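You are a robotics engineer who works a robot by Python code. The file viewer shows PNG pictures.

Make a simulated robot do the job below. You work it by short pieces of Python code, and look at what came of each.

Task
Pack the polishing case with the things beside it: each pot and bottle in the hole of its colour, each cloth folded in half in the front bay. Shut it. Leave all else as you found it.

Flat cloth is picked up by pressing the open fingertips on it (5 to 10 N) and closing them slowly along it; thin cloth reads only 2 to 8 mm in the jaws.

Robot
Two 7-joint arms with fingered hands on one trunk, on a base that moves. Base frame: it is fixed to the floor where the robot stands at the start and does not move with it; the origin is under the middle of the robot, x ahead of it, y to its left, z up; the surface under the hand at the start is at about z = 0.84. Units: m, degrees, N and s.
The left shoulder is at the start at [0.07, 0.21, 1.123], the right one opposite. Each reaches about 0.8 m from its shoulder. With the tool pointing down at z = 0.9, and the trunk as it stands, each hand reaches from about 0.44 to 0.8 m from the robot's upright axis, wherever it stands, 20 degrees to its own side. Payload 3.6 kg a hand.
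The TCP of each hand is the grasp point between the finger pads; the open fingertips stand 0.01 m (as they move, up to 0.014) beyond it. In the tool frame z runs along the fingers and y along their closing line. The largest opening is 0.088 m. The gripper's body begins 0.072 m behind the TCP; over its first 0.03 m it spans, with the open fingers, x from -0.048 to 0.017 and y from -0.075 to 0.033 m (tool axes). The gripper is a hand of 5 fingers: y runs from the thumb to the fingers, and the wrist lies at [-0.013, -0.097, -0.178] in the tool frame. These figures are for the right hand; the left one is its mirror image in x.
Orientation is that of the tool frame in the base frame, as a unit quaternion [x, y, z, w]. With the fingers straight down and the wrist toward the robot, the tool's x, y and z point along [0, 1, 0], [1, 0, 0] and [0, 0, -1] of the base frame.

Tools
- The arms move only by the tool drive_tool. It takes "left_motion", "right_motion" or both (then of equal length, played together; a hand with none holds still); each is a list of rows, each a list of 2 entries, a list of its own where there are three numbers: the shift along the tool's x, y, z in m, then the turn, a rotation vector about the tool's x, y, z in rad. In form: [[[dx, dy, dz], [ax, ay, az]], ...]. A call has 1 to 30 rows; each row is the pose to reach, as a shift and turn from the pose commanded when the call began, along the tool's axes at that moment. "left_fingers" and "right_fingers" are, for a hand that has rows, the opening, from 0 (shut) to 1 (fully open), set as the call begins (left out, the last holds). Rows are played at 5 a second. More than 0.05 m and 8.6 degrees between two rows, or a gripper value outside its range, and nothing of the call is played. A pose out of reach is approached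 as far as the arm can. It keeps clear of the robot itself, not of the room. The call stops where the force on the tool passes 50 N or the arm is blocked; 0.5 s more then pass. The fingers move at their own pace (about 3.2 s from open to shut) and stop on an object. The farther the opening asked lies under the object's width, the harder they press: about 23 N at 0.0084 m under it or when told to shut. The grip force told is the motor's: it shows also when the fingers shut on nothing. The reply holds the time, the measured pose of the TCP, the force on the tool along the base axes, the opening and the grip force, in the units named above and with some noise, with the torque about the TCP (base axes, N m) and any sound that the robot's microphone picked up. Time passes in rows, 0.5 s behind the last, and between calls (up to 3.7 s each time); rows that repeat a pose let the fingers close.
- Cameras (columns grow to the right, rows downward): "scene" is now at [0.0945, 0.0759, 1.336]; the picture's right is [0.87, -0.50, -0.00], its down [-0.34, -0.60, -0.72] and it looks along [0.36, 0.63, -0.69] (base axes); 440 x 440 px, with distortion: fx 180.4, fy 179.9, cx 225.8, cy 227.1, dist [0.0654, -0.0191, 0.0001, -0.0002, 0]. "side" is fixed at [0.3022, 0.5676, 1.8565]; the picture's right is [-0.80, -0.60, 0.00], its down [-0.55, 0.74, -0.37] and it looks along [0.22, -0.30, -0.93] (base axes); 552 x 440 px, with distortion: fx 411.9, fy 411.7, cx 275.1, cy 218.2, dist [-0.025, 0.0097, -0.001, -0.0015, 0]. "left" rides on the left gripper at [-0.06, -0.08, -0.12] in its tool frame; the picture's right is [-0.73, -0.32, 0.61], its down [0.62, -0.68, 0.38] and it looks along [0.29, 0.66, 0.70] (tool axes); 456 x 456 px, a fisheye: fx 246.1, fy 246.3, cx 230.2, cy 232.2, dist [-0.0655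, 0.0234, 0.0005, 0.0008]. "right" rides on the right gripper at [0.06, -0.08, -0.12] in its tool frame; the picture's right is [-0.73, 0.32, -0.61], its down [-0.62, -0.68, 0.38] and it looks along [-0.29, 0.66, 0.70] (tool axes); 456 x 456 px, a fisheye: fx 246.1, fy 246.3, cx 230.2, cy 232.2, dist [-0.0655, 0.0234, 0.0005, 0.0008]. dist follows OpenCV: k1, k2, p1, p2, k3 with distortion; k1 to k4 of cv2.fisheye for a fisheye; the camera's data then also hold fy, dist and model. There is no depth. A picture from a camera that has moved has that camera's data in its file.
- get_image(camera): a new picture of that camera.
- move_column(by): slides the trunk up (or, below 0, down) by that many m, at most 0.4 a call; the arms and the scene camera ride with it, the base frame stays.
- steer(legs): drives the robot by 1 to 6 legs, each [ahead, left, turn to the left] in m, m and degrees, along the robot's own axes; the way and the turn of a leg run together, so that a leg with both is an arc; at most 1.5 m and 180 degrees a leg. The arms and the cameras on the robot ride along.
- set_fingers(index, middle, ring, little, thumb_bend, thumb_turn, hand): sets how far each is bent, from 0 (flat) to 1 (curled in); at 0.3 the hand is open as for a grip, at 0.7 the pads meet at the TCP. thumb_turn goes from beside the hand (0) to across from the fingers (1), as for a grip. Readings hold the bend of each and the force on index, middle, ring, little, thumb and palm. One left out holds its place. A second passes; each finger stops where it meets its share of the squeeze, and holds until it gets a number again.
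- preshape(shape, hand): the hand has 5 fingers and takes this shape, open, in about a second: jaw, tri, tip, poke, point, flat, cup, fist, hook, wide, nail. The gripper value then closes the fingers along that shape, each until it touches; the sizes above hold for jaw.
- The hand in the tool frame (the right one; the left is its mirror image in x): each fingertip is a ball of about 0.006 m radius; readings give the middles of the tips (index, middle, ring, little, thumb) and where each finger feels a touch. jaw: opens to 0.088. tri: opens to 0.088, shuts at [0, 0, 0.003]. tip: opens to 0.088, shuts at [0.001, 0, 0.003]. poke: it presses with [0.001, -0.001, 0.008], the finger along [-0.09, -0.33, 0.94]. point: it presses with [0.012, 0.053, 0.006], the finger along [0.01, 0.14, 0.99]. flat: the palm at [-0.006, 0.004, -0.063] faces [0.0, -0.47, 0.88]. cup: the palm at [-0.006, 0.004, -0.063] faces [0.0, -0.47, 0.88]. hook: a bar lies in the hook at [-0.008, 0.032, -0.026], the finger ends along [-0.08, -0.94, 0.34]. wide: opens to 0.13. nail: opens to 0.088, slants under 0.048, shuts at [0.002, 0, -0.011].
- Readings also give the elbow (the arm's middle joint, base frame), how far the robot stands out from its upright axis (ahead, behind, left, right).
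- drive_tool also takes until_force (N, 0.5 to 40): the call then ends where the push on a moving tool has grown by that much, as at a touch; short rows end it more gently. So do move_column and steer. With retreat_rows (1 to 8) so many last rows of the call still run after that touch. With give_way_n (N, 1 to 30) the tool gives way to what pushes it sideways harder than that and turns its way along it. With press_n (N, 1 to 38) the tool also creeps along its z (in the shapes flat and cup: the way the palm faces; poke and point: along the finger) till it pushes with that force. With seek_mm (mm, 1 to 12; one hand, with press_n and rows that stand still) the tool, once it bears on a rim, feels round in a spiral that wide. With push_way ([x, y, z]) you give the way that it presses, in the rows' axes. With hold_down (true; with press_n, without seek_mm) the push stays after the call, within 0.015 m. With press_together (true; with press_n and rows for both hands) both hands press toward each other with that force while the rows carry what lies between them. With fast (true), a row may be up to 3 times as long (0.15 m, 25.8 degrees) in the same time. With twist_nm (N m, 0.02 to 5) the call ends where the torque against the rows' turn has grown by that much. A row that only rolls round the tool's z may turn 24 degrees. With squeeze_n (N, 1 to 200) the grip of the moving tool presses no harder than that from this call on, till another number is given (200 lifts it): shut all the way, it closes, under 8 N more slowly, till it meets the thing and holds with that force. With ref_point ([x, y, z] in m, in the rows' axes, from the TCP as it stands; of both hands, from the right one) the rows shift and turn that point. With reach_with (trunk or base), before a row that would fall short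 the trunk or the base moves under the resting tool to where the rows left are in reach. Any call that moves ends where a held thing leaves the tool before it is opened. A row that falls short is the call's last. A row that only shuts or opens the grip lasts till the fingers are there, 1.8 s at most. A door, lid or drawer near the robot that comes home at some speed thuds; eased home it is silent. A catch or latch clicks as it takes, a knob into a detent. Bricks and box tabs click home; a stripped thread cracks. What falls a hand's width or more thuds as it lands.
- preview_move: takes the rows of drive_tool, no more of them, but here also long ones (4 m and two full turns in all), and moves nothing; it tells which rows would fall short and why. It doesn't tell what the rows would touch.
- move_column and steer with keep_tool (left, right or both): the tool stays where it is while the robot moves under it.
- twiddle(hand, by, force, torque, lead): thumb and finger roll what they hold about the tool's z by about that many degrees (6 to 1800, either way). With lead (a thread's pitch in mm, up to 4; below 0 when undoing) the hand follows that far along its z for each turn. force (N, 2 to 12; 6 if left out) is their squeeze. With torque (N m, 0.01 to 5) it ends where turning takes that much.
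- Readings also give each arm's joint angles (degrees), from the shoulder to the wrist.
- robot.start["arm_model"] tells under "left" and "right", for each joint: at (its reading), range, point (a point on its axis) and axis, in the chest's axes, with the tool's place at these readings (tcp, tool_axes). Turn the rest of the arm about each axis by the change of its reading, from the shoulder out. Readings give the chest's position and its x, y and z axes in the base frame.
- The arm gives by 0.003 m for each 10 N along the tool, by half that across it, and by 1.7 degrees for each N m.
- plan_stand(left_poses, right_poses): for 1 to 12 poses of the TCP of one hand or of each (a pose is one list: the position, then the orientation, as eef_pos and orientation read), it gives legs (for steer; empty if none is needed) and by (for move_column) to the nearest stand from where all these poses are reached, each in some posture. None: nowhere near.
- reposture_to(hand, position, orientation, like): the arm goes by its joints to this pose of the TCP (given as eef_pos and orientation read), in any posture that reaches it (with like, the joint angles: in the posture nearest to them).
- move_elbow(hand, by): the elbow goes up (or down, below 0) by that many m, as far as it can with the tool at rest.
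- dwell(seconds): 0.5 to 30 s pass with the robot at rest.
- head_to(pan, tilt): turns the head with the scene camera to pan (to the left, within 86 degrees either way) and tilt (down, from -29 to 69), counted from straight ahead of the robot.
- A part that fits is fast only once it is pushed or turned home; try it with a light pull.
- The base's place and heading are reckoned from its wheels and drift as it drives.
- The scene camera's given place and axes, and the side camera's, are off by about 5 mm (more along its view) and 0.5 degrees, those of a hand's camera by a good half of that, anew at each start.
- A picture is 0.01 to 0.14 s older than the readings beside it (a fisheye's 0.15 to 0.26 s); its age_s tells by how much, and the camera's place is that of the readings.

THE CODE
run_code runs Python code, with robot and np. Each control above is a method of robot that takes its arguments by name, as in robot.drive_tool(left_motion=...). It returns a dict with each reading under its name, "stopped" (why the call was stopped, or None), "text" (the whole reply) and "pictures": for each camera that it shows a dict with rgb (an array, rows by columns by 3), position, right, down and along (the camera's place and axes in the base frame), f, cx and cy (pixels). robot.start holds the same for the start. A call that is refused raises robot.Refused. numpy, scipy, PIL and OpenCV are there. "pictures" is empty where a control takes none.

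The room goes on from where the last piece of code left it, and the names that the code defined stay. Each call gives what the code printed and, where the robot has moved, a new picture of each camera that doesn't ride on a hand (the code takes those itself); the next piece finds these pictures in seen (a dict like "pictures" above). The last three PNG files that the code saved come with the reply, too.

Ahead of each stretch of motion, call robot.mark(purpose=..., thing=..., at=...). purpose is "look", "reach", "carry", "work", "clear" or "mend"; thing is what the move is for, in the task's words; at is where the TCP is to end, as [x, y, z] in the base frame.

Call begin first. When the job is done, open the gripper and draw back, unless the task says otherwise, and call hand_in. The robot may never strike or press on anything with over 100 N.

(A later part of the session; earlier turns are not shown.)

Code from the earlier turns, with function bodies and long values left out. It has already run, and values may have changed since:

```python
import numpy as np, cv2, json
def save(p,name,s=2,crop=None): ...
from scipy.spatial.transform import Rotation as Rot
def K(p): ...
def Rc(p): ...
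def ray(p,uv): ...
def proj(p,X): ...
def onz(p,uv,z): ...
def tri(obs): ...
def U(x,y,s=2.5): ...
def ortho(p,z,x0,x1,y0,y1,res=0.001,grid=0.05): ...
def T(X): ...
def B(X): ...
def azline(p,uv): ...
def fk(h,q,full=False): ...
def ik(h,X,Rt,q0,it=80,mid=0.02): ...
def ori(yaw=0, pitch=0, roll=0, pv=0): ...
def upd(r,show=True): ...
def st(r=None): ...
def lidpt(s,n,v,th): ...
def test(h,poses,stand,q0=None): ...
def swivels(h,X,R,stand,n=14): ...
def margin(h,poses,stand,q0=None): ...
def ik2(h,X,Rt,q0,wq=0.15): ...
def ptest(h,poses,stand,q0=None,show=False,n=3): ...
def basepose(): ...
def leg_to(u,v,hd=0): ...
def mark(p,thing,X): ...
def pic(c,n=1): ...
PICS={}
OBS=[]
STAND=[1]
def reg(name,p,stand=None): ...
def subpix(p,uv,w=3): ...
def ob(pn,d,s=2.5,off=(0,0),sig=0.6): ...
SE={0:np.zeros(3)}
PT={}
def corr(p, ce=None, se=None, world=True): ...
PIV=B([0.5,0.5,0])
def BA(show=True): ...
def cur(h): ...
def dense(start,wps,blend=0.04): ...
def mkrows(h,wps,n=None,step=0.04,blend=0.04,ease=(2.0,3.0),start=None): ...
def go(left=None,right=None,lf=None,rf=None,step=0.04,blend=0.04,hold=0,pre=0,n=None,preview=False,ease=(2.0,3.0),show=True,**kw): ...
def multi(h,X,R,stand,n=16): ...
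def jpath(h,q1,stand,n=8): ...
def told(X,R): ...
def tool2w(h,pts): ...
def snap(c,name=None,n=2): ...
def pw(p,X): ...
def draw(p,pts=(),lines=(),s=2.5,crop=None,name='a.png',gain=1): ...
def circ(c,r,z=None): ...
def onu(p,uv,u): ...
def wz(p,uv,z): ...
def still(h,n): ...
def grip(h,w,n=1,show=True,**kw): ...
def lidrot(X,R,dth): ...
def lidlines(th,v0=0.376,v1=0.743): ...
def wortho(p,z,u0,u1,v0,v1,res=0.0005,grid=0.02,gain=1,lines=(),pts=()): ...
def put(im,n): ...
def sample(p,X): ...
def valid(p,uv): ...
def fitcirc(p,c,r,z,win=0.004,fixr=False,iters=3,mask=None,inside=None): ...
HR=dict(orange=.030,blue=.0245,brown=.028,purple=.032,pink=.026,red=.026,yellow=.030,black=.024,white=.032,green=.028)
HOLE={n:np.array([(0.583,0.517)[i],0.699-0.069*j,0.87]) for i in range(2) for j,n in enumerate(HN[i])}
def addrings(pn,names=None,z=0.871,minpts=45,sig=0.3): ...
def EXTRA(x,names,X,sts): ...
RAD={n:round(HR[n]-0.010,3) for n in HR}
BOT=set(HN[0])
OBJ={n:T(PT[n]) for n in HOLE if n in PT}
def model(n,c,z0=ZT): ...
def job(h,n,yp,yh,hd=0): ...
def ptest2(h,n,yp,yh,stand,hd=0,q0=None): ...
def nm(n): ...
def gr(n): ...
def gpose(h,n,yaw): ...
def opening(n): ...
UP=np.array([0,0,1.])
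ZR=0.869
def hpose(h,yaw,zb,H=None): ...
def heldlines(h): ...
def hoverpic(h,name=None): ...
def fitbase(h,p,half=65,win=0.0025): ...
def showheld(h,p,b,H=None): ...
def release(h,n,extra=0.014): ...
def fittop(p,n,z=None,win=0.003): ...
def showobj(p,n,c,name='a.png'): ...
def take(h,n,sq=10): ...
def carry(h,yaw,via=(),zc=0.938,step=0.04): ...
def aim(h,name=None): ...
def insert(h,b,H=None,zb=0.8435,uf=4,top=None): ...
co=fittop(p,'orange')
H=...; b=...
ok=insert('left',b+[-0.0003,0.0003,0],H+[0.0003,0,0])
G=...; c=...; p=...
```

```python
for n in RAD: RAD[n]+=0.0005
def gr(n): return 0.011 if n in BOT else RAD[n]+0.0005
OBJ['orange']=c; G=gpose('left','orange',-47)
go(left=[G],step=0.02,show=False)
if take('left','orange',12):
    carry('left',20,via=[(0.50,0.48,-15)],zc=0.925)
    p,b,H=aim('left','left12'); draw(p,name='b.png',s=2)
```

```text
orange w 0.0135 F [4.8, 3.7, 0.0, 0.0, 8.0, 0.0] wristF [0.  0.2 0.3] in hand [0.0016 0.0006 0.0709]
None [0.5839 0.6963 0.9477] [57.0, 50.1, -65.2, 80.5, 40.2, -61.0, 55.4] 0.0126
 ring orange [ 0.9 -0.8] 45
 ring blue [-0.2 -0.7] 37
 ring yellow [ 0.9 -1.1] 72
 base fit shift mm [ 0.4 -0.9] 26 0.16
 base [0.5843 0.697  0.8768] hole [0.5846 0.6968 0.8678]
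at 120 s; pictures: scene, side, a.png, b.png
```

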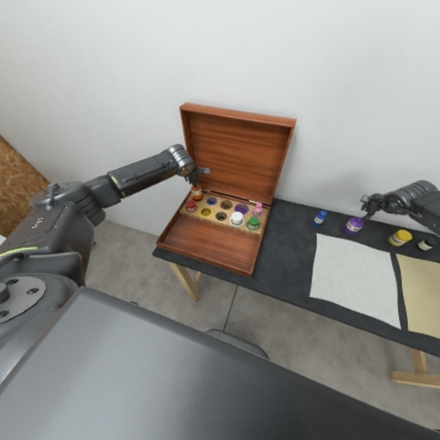

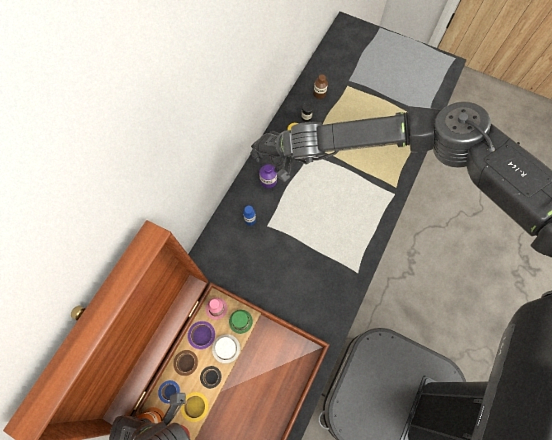

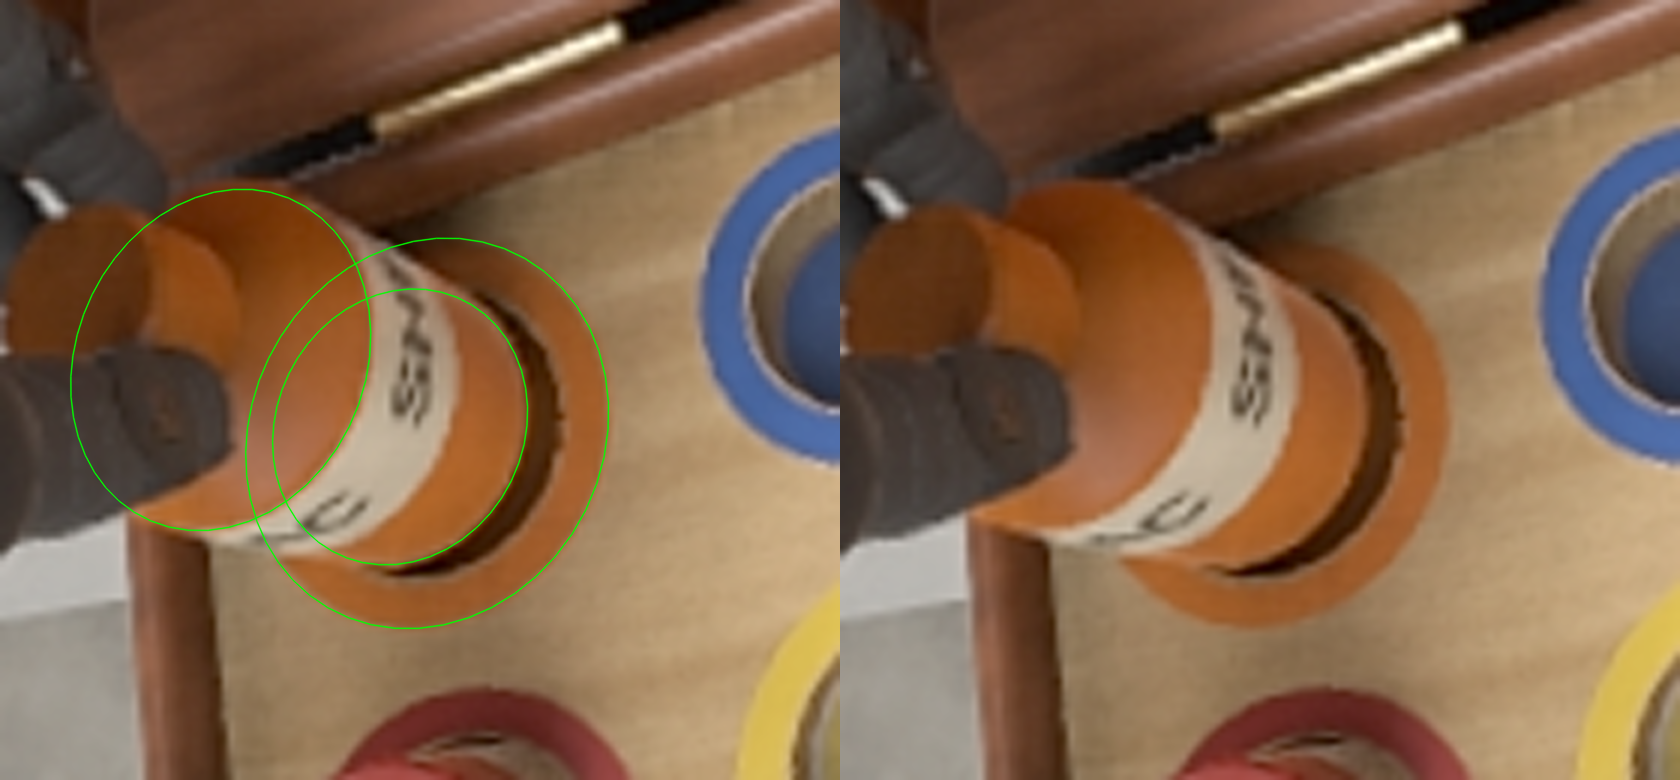

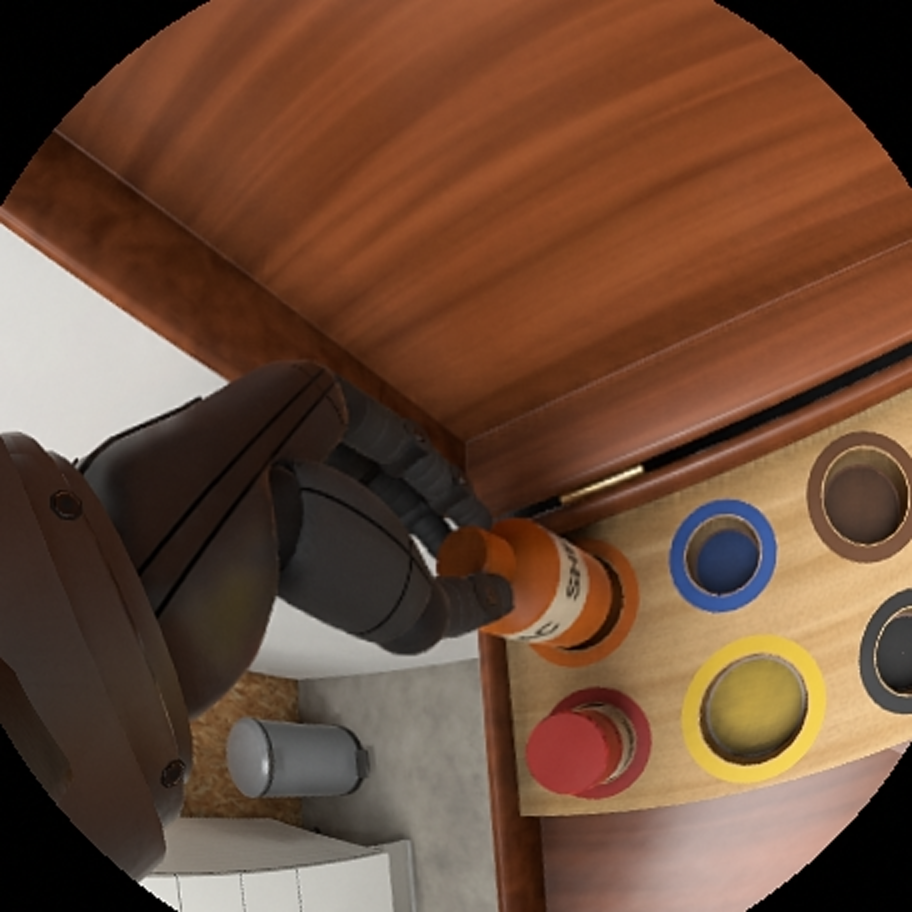

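```python
ok=insert('left',b+[-0.0003,0.0001,0],H)
if ok:
    X,R=cur('left'); LP=(np.array([0.42,0.76,1.02]),ori(5)); mark('clear',nm('orange'),LP[0]); release('left','orange')
    go(left=[(X+UP*0.05,R),LP],blend=0.025)
    p=snap('right',None,3); c=fittop(p,'purple'); showobj(p,'purple',c)
```

```text
tilt 0.8
 base at [0.5851 0.6959 0.8484] F [-0.4  0.8  1.3] stopped in row 8 (left hand):  []
t 126.5 stopped: None
  left [0.42   0.7596 1.0208] z [-0.01  0.   -1.  ] y [ 1.    0.09 -0.01] F [0.6 0.1 0.4] w 0.0336 g 0.1 q [ 47  90 -60 117  58 -49  45]
  right [0.6409 0.058  0.94  ] z [ 0.  0. -1.] y [ 0.99 -0.14  0.  ] F [ 0.7 -0.  -0.3] w 0.0414 g 0.0 q [  76   40  -94   63 -122   44 -132]
  >> left joints allow a turn about the tool's z of: [90.0, -40.0]
 top fit purple [ 0.  -1.4] 63 0.19
at 126 s; pictures: scene, side, a.png
```

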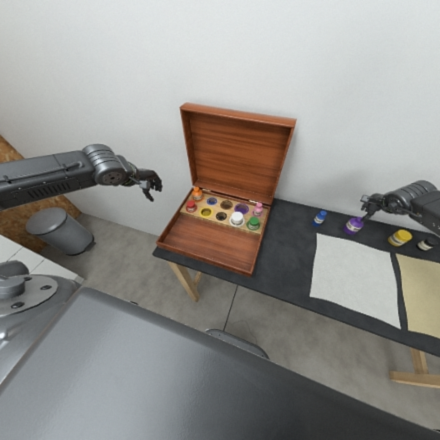

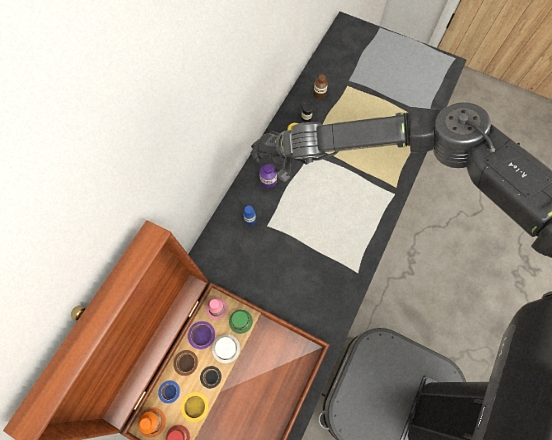

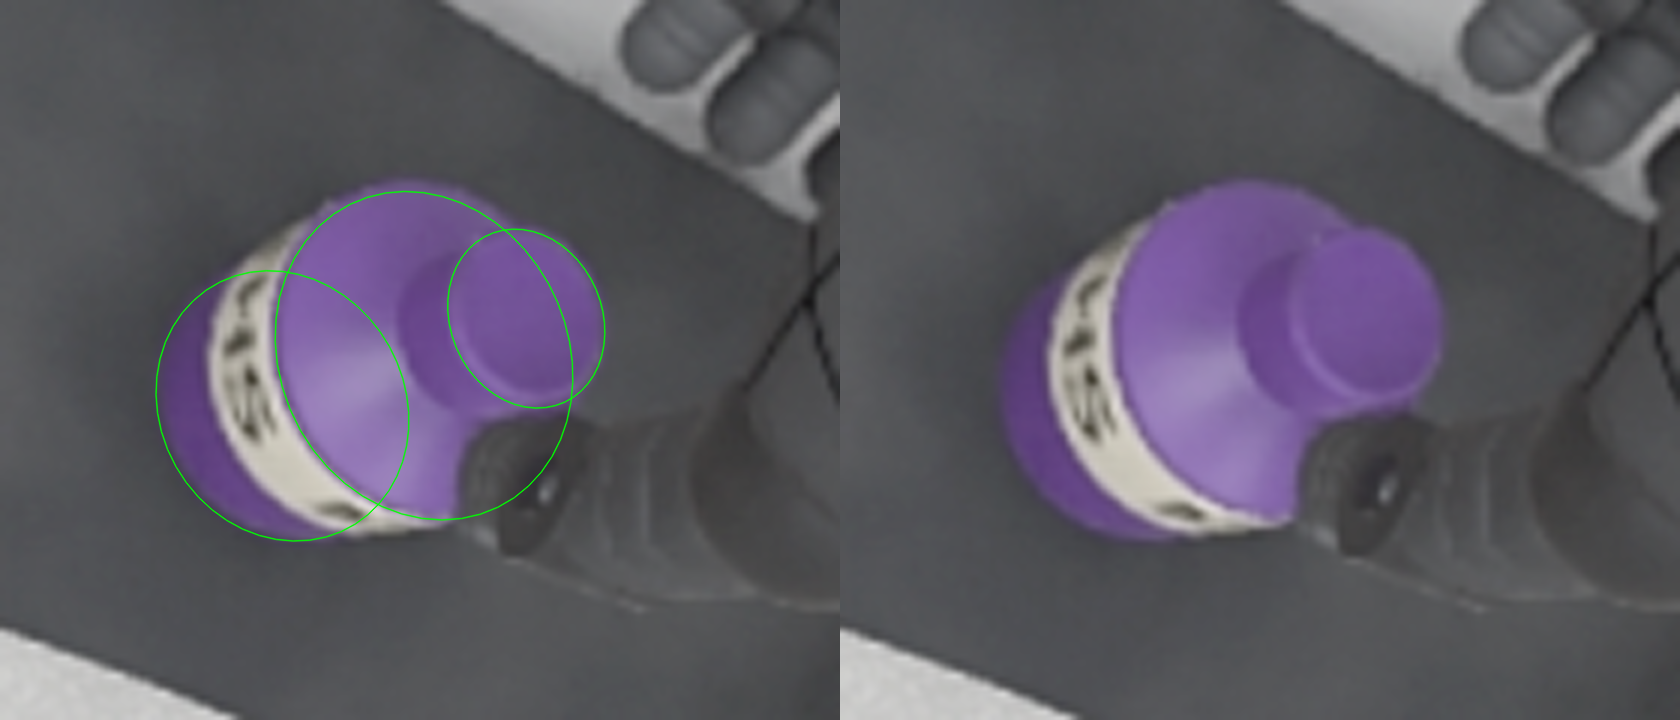

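```python
OBJ['purple']=c; G=gpose('right','purple',-8); mark('reach',nm('purple'),G[0])
go(right=[G],step=0.02,show=False)
if take('right','purple',12):
    carry('right',36,via=[(0.545,0.28,18),(0.535,0.46,34)],zc=0.932)
    p,b,H=aim('right','right13'); draw(p,name='b.png',s=2)
```

```text
purple w 0.0138 F [4.7, 3.1, 0.0, 0.0, 8.1, 0.0] wristF [ 0.6 -0.5  0.2] in hand [-0.0019  0.0003  0.0708]
None [0.5843 0.4919 0.9477] [75.1, -8.1, -93.7, 43.3, -114.4, 43.4, -154.7] 0.0126
 ring brown [ 0.2 -0.7] 72
 ring purple [ 0.7 -0.6] 48
 ring black [ 0.3 -0.8] 72
 base fit shift mm [1.1 0.2] 26 0.14
 base [0.5868 0.4906 0.8769] hole [0.5847 0.4903 0.8678]
at 134 s; pictures: scene, side, a.png, b.png
```

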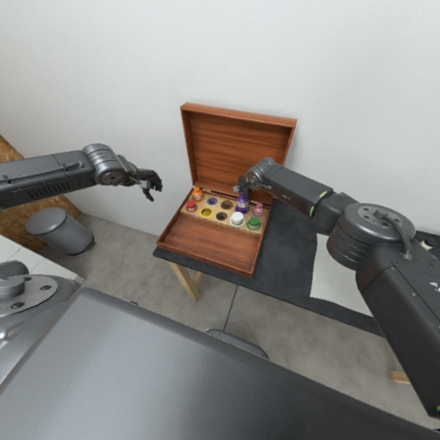

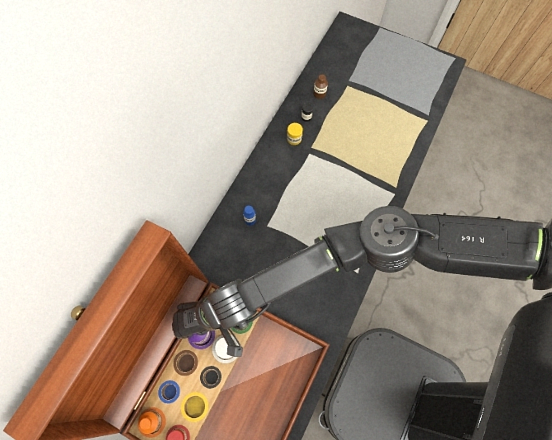

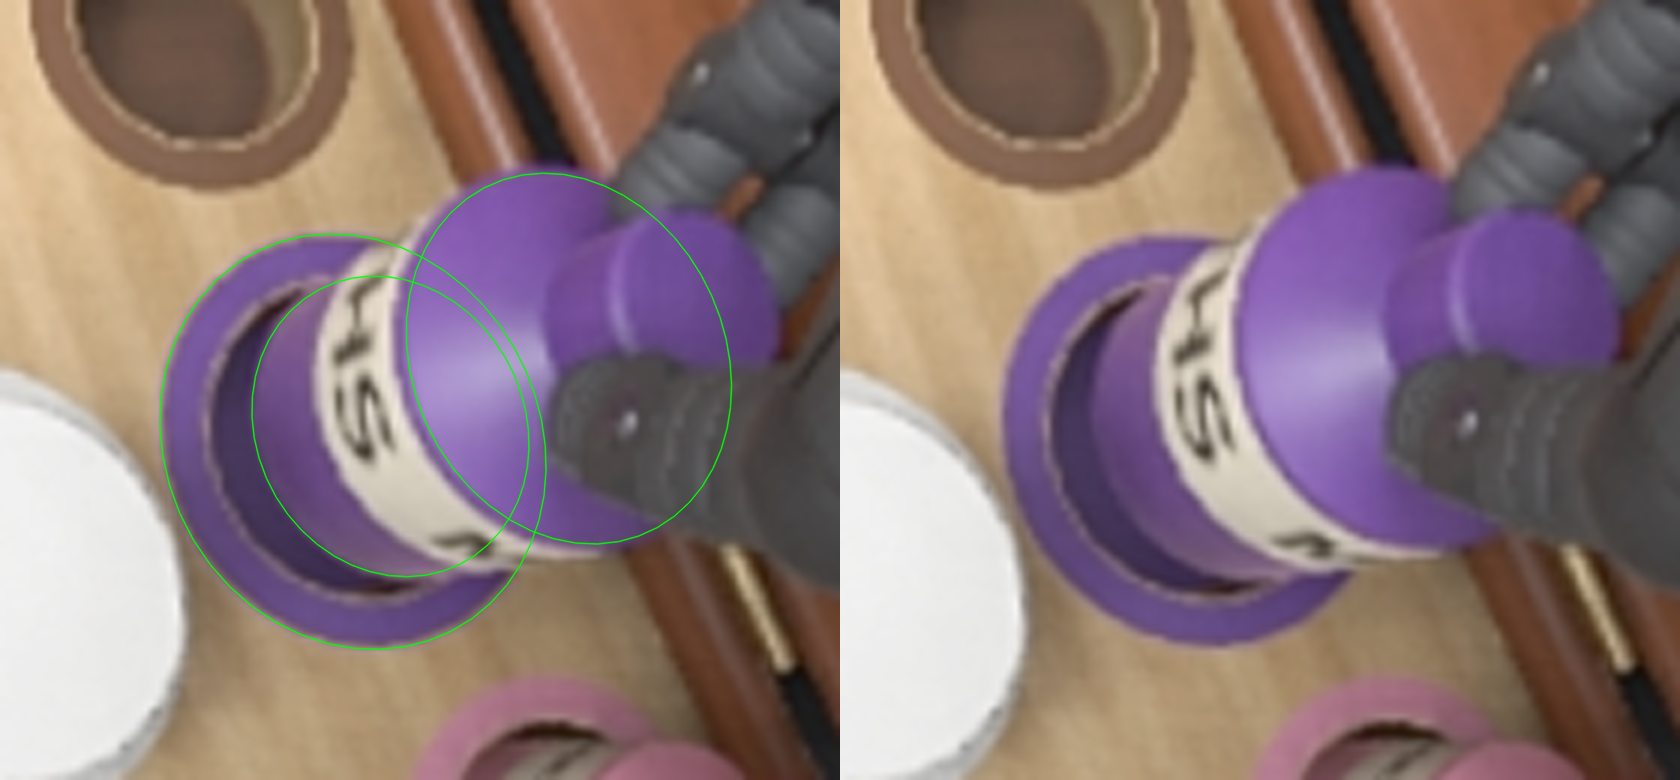

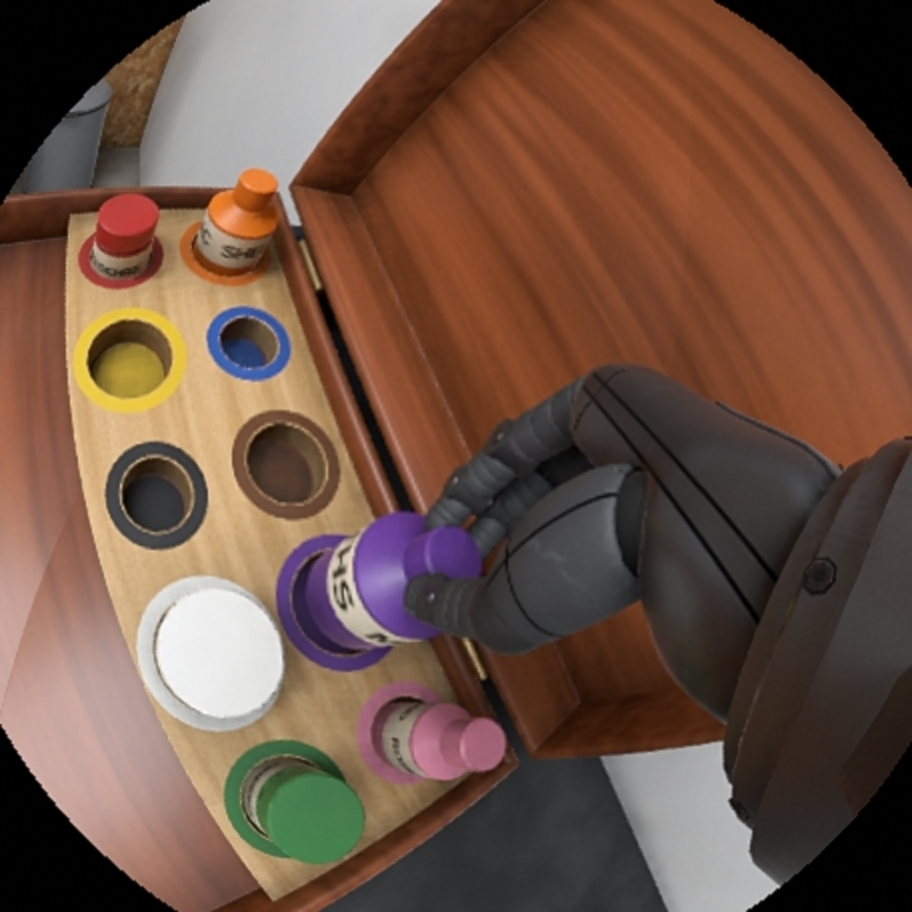

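```python
ok=insert('right',b,H+[0.0002,0,0])
if ok:
    X,R=cur('right'); RP=(np.array([0.38,-0.15,1.0]),ori(-38)); mark('clear',nm('purple'),RP[0]); release('right','purple')
    go(right=[(X+UP*0.045,R),([0.52,0.42,0.99],ori(28)),([0.48,0.15,1.0],ori(0)),RP],rf=opening('yellow'),blend=0.04)
for stand,hd in [((0.045,0.32,1.273),20),((0.06,0.31,1.273),22)]:
    print(stand,hd)
    for h,n,yp,yh in [('right','yellow',-25,55),('right','black',-33,50),('right','brown',-42,45),('right','blue',10,50)]:
        print(h,n,ptest2(h,n,yp,yh,stand,hd))
```

```text
tilt 0.9
 base at [0.5855 0.4905 0.8482] F [ 0.7  0.2 -0.7] stopped in row 8 (right hand): []
t 142.5 stopped: None
  left [0.4201 0.7589 1.0211] z [-0.01  0.   -1.  ] y [ 1.    0.09 -0.01] F [0.1 0.3 0.6] w 0.0336 g 0.1 q [ 47  89 -60 116  58 -49  44]
  right [ 0.38   -0.1515  1.0024] z [-0. -0. -1.] y [ 0.79 -0.61 -0.  ] F [ 0.3 -0.2 -0.2] w 0.0645 g 0.0 q [  76   96  -94  115 -134   57 -106]
  >> right joints allow a turn about the tool's z of: [30.0, -30.0]
(0.045, 0.32, 1.273) 20
right yellow [31, 23, 35, 27, 23]
right black [40, 34, 39, 25, 25]
right brown [41, 43, 39, 26, 34]
right blue [25, 16, 25, 24, 21]
(0.06, 0.31, 1.273) 22
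right yellow [28, 18, 32, 27, 24]
right black [36, 28, 40, 24, 23]
right brown [45, 46, 41, 25, 32]
right blue [23, 13, 22, 26, 23]
at 143 s; pictures: scene, side
```

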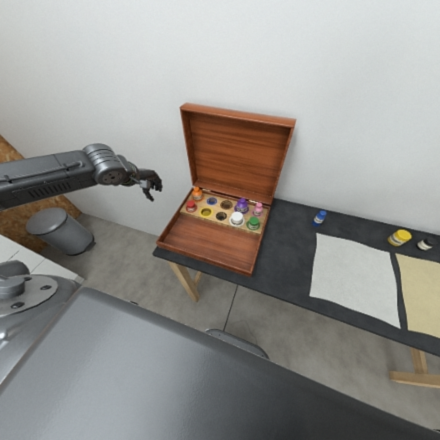

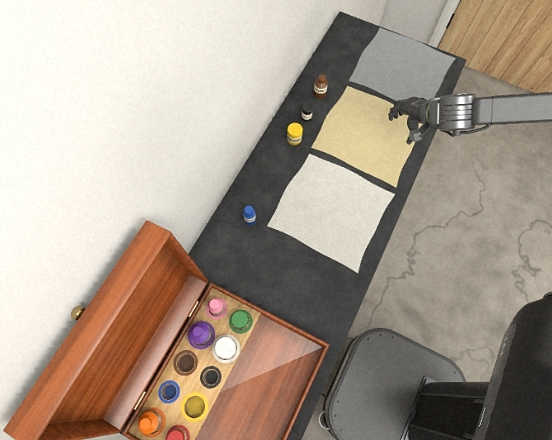

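```python
def drive(u,v,hd=0,show=True,**kw):
    # u,v,hd in the true table frame
    se=SE.get(STAND[0],np.zeros(3)); Rz=Rot.from_rotvec([0,0,se[2]]).as_matrix()
    t=T(Rz.T@(B([u,v,0])-PIV-[se[0],se[1],0])+PIV)
    r=upd(robot.steer(legs=[leg_to(t[0],t[1],hd-np.degrees(se[2]))],**kw),False)
    STAND[0]+=1; SE[STAND[0]]=se.copy()
    if show: st(r); print(basepose())
    return r
mark('reach',nm('yellow'),gpose('right','yellow',-25)[0])
drive(0.045,0.32,20)
pr=snap('right','right14',3); pl=snap('left','left14',3)
draw(pr,[T(PT[k]) for k in('wBL','wBR','yBL','yBR','gBL','wFR','yFL','yFR','gFL','tBR')],sum([model(n,OBJ[n]) for n in('blue','yellow','black','brown')],[]),name='a.png')
draw(pl,[],[circ(HOLE[n],HR[n],ZR) for n in HOLE],name='b.png')
```

```text
t 144.4 stopped: None
  left [0.3398 0.8648 1.0206] z [-0.01 -0.   -1.  ] y [ 0.9   0.43 -0.01] F [0.  0.1 0.4] w 0.0336 g 0.0 q [ 47  89 -60 116  58 -49  44]
  right [ 0.6109 -0.0053  1.0022] z [-0. -0. -1.] y [ 0.95 -0.31 -0.  ] F [ 0.4 -0.3 -0.6] w 0.0645 g 0.2 q [  76   96  -94  115 -134   57 -106]
[ 0.0426  0.3158 20.2   ]
at 144 s; pictures: scene, side, a.png, b.png
```

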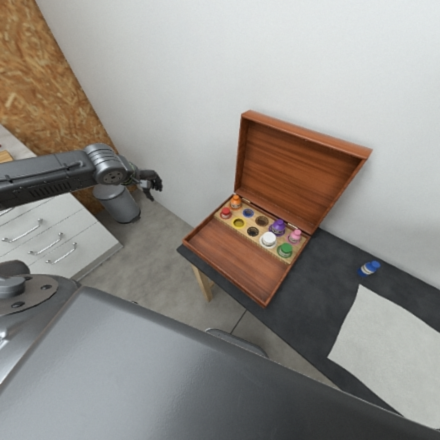

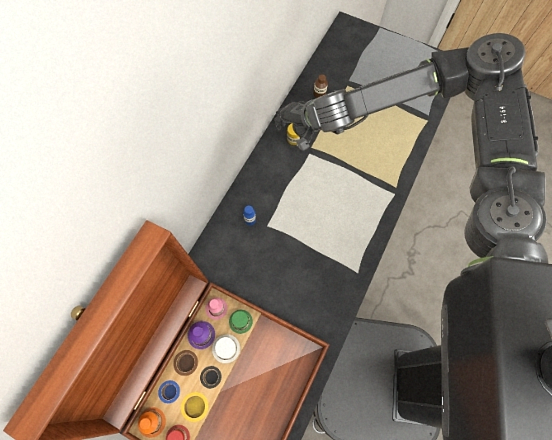

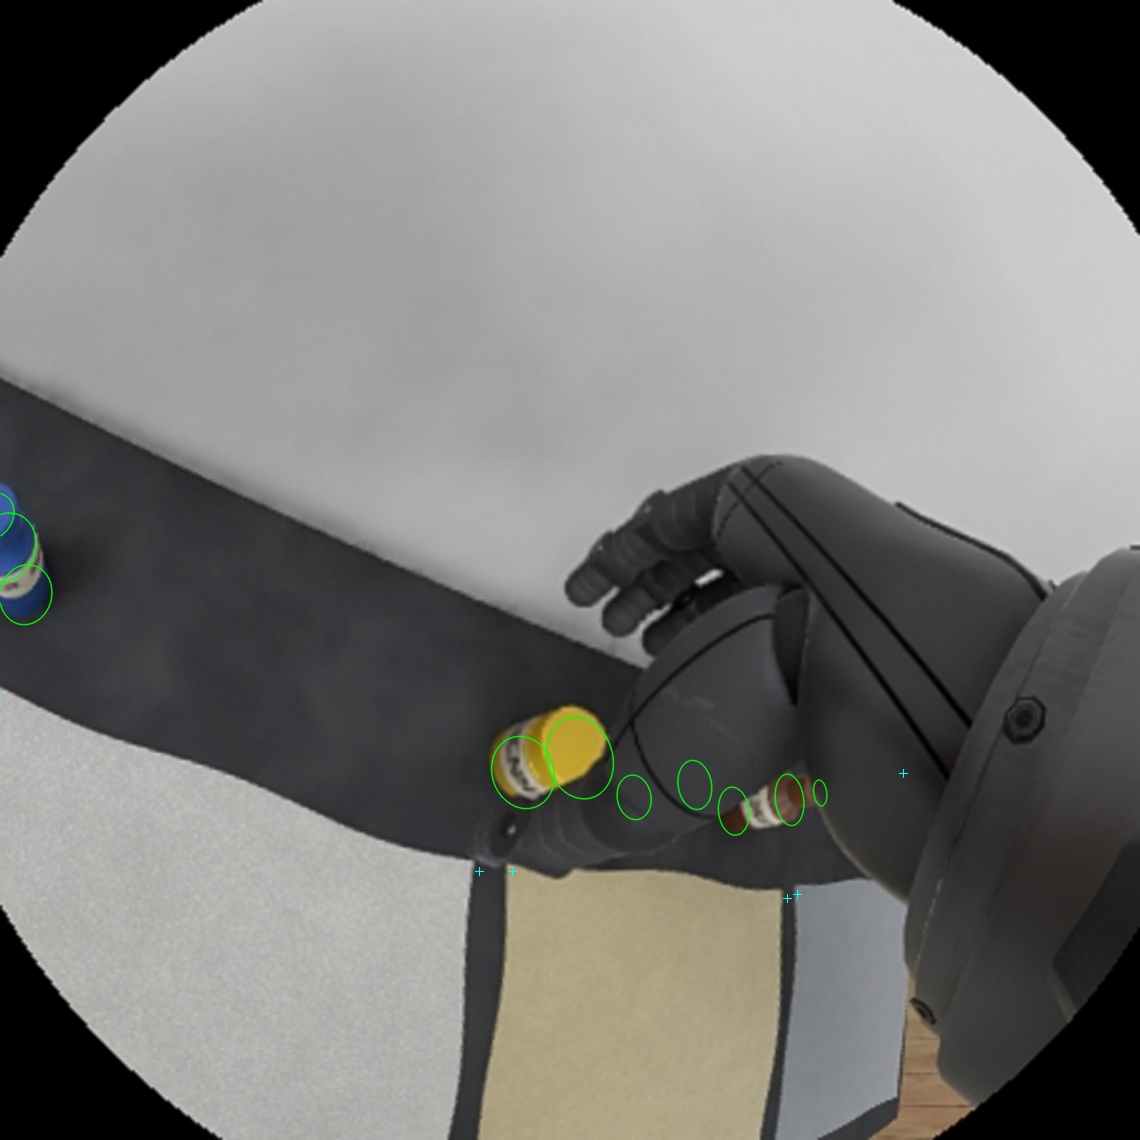

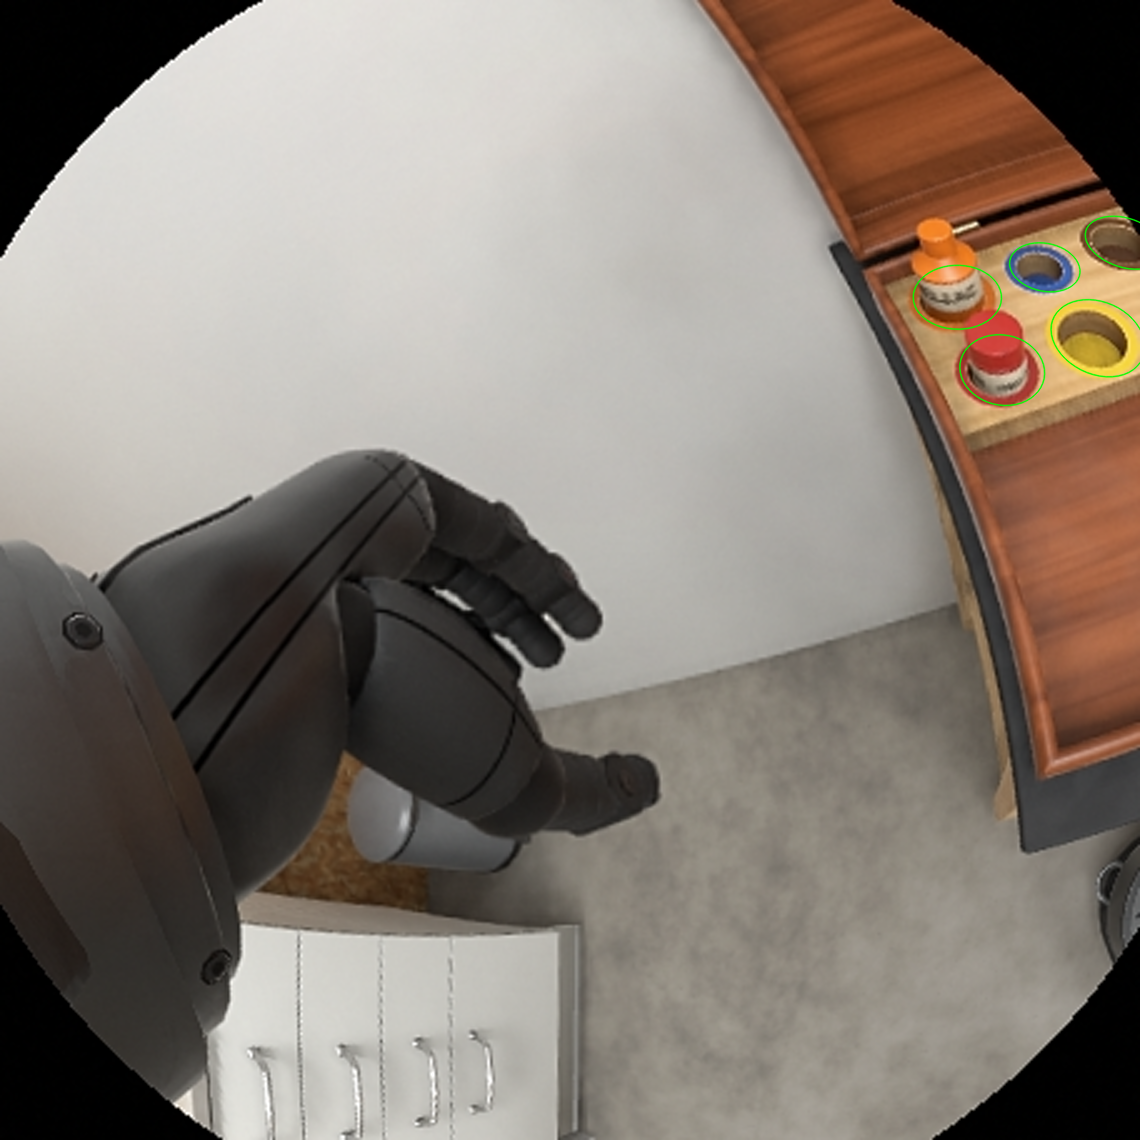

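```python
ob('right14',dict(yellow=(575,744),wBR=(474,861),yBL=(506,866),yBR=(782,890),gBL=(795,885)))
ob('left14',dict(tBL=(830,245),tFL=(1027,851)))
for n in('blue','yellow'):
    f=fitcirc(PICS['left14'],HOLE[n]+[0,0.003,0],HR[n],ZR,win=0.005,fixr=True); print(n,f)
    OBS.append(('left14','h_'+n,pw(PICS['left14'],np.r_[f[0],ZR]),0.4))
for pn,ns in dict(right6=['orange','purple','red','yellow','black','white'],right8=['purple','white','black','brown','yellow','blue','red','orange'],left11=['yellow','blue','black','brown'],left12=['yellow','blue'],right13=['brown','black','yellow','blue']).items(): addrings(pn,ns,z=ZR,sig=0.5)
BA()
for n in HOLE:
    if 'h_'+n in PT: HOLE[n]=T(PT['h_'+n])
    if n in('blue','yellow','black','brown'): OBJ[n]=T(PT[n]); print(n,OBJ[n],HOLE[n])
    else: OBJ[n]=HOLE[n].copy()
```

```text
blue (array([0.5843, 0.6338]), 0.0245, 31, 0.9730967798869568)
yellow (array([0.5178, 0.6322]), 0.03, 49, 0.29314290243458857)
scene [-0.7 -0.5  1.7] [-0.02 -0.04  0.58]
side [-1.3 -0.5  6.1] [ 0.12  0.48 -0.1 ]
left [-0.6  1.7  3.7] [ 0.07  0.38 -0.22]
right [ 0.5 -1.   0.5] [-0.11  0.15  0.11]
stand 1 [-2.6  1.6] 0.04
stand 2 [-3.2 -2.5] -0.31
scene0 rms 0.49 []
side0 rms 0.51 []
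side1 rms 0.14 []
left0 rms 0.58 []
right0 rms 0.52 []
scene1 rms 0.50 []
left1 rms 0.58 []
right1 rms 0.50 []
side4 rms 0.14 []
left4 rms 0.19 []
right4 rms 0.49 []
right2 rms 0.36 []
left2 rms 0.11 []
right14 rms 0.58 []
left14 rms 0.39 []
right6 rms 0.31 []
right8 rms 0.39 []
left11 rms 0.53 []
left12 rms 0.28 []
right13 rms 0.17 []
blue [0.6284 0.1802 0.9151] [0.5835 0.6291 0.8683]
brown [ 0.6429 -0.2791  0.9143] [0.5838 0.56   0.8684]
yellow [ 0.637  -0.097   0.8931] [0.5177 0.6286 0.8683]
black [ 0.638  -0.179   0.8896] [0.5179 0.5598 0.8685]
at 144 s; pictures: none, as the robot has not moved
```

```python
G=gpose('right','yellow',-25); mark('reach',nm('yellow'),G[0])
go(right=[(G[0]+UP*0.075,G[1]),(G[0]+UP*0.03,G[1])],step=0.035,show=False)
p=snap('right',None,3); c=fittop(p,'yellow'); showobj(p,'yellow',c,'c.png')
if c is not None and np.linalg.norm(c[:2]-OBJ['yellow'][:2])<0.003:
    OBJ['yellow']=c; G=gpose('right','yellow',-25); go(right=[G],step=0.02,show=False)
    if take('right','yellow'):
        carry('right',55,via=[(0.53,0.20,10),(0.50,0.45,40)],zc=0.93,step=0.045)
        p,b,H=aim('right','right15')
```

```text
top fit yellow [-2.6 -2.2] 51 0.14
at 147 s; pictures: scene, side, c.png
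```

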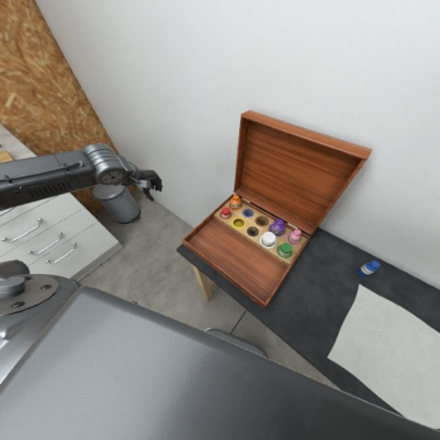

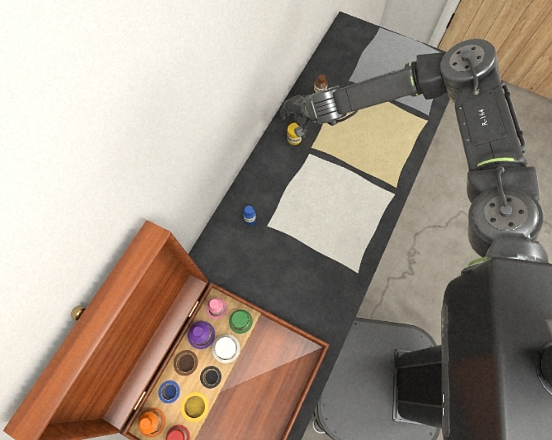

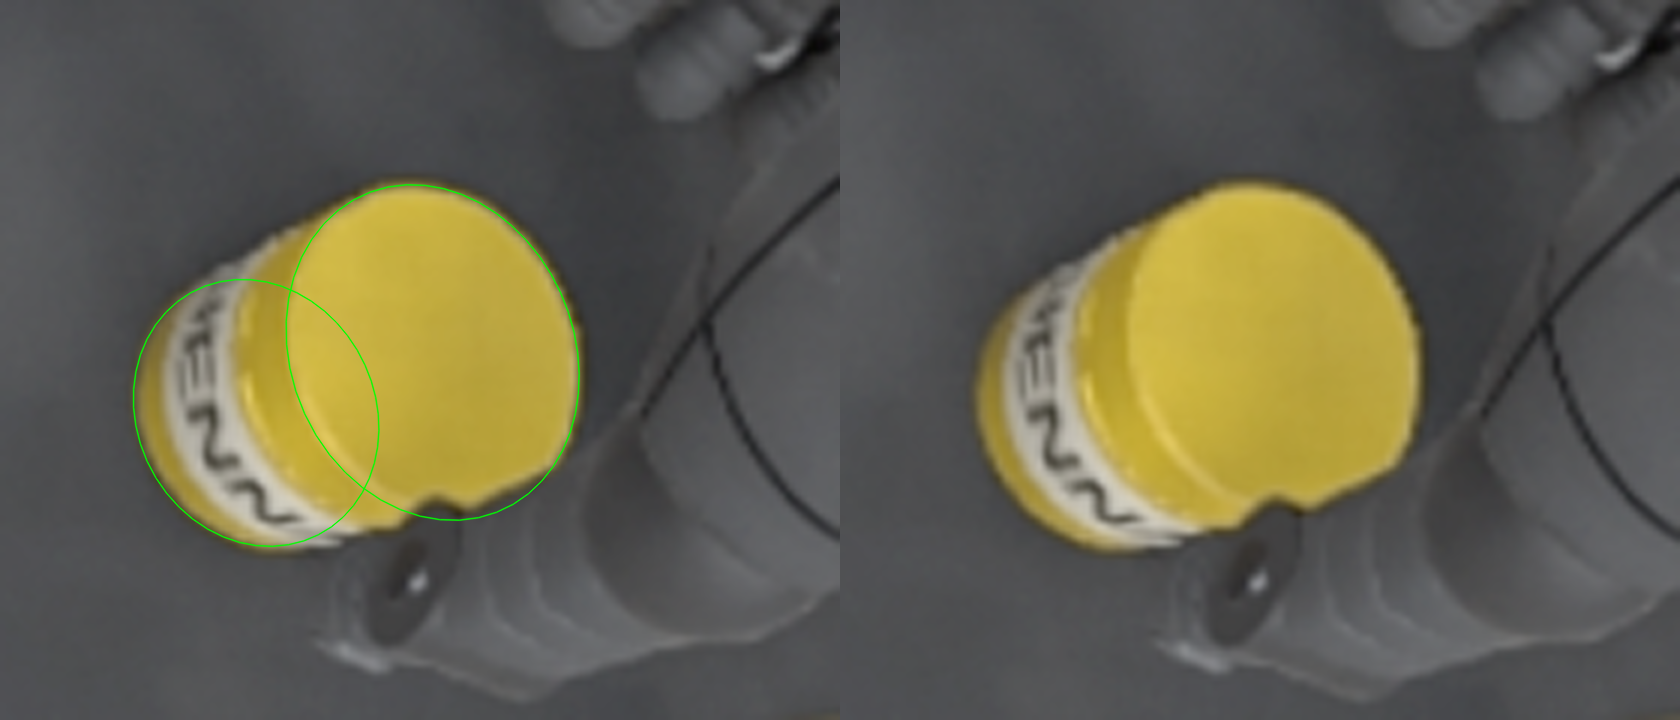

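```python
OBJ['yellow']=c; G=gpose('right','yellow',-25); go(right=[G],step=0.02,show=False)
if take('right','yellow'):
    carry('right',55,via=[(0.53,0.20,10),(0.50,0.45,40)],zc=0.93,step=0.045)
    p,b,H=aim('right','right15')
```

```text
yellow w 0.0342 F [3.4, 2.4, 0.4, 0.0, 6.1, 0.0] wristF [ 1.  -0.1  0. ] in hand [-0.0034  0.0007  0.0458]
None [0.5128 0.6291 0.9252] [73.0, 3.4, -97.6, 73.0, -132.5, 49.4, -129.6] 0.0339
 ring brown [-2.8 -1.9] 61
 ring yellow [-2.2 -1.9] 45
 ring black [-2.8 -1.9] 72
 base fit shift mm [ 0.6 -2.3] 26 0.16
 base [0.5165 0.6255 0.8794] hole [0.5149 0.6267 0.8683]
at 156 s; pictures: scene, side, a.png
```

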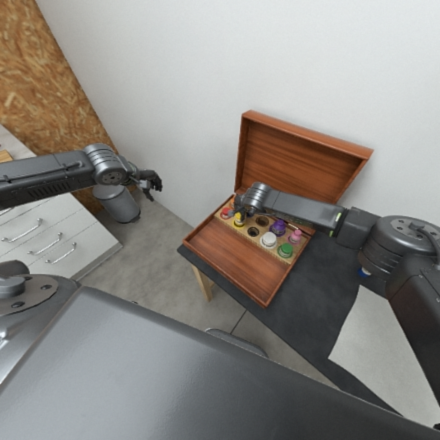

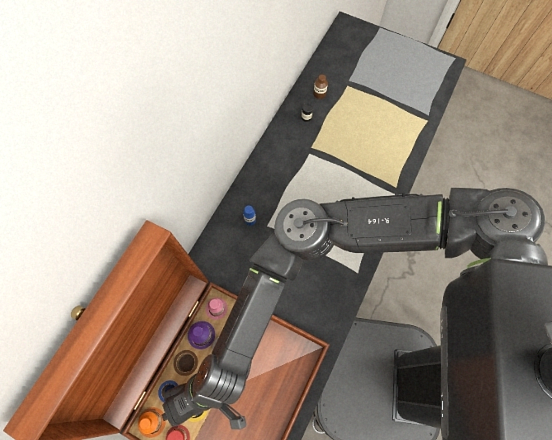

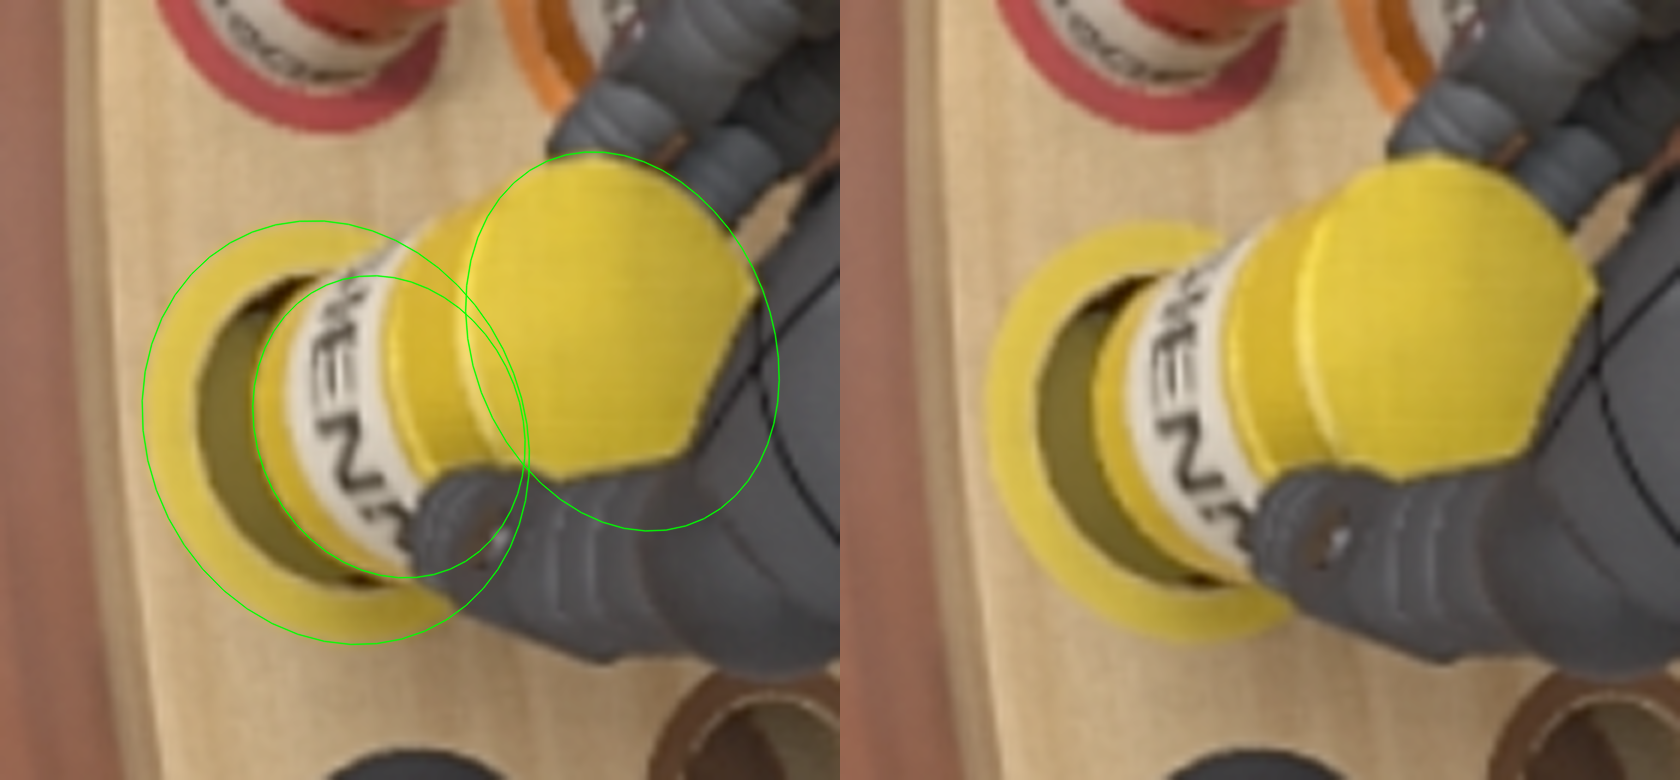

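```python
ok=insert('right',b,H+[0.0003,0,0])
SE[STAND[0]][:2]+=B([0.0026,0.002,0])[:2]
def nextobj(h,done,n,yaw,via,up=0.065,step=0.045,hov=0.03):
    X,R=cur(h); mark('clear',nm(done),X+UP*up); release(h,done)
    G=gpose(h,n,yaw); mark('reach',nm(n),G[0])
    go(**{h:[(X+UP*up,R)]+[([a,b_,0.985],ori(y)) for a,b_,y in via]+[(G[0]+UP*0.075,G[1]),(G[0]+UP*hov,G[1])],h[0]+'f':opening(n)},blend=0.03,step=step,ease=(2.5,4))
    p=snap(h,None,4); c=fittop(p,n); showobj(p,n,OBJ[n] if c is None else c); return p,c
if ok: p,c=nextobj('right','yellow','black',-33,[(0.50,0.40,35),(0.54,0.10,0)])
```

```text
tilt 1.6
 base at [0.5146 0.6282 0.8482] F [-0.1  0.3  0.4] stopped in row 9 (right hand): []
t 166.1 stopped: None
  left [0.3413 0.8632 1.0213] z [-0.01  0.   -1.  ] y [ 0.91  0.42 -0.01] F [ 0.   0.2 -0.1] w 0.0336 g 0.1 q [ 47  89 -60 116  58 -49  44]
  right [ 0.6395 -0.1764  0.9164] z [ 0.01  0.   -1.  ] y [ 0.84 -0.55  0.01] F [ 0.6 -0.5 -0.1] w 0.0519 g 0.1 q [  64   90  -99   79 -126   33 -108]
  >> right joints allow a turn about the tool's z of: [90.0, -10.0]
 top fit black [ 1.  -0.2] 31 0.7
at 166 s; pictures: scene, side, a.png
```

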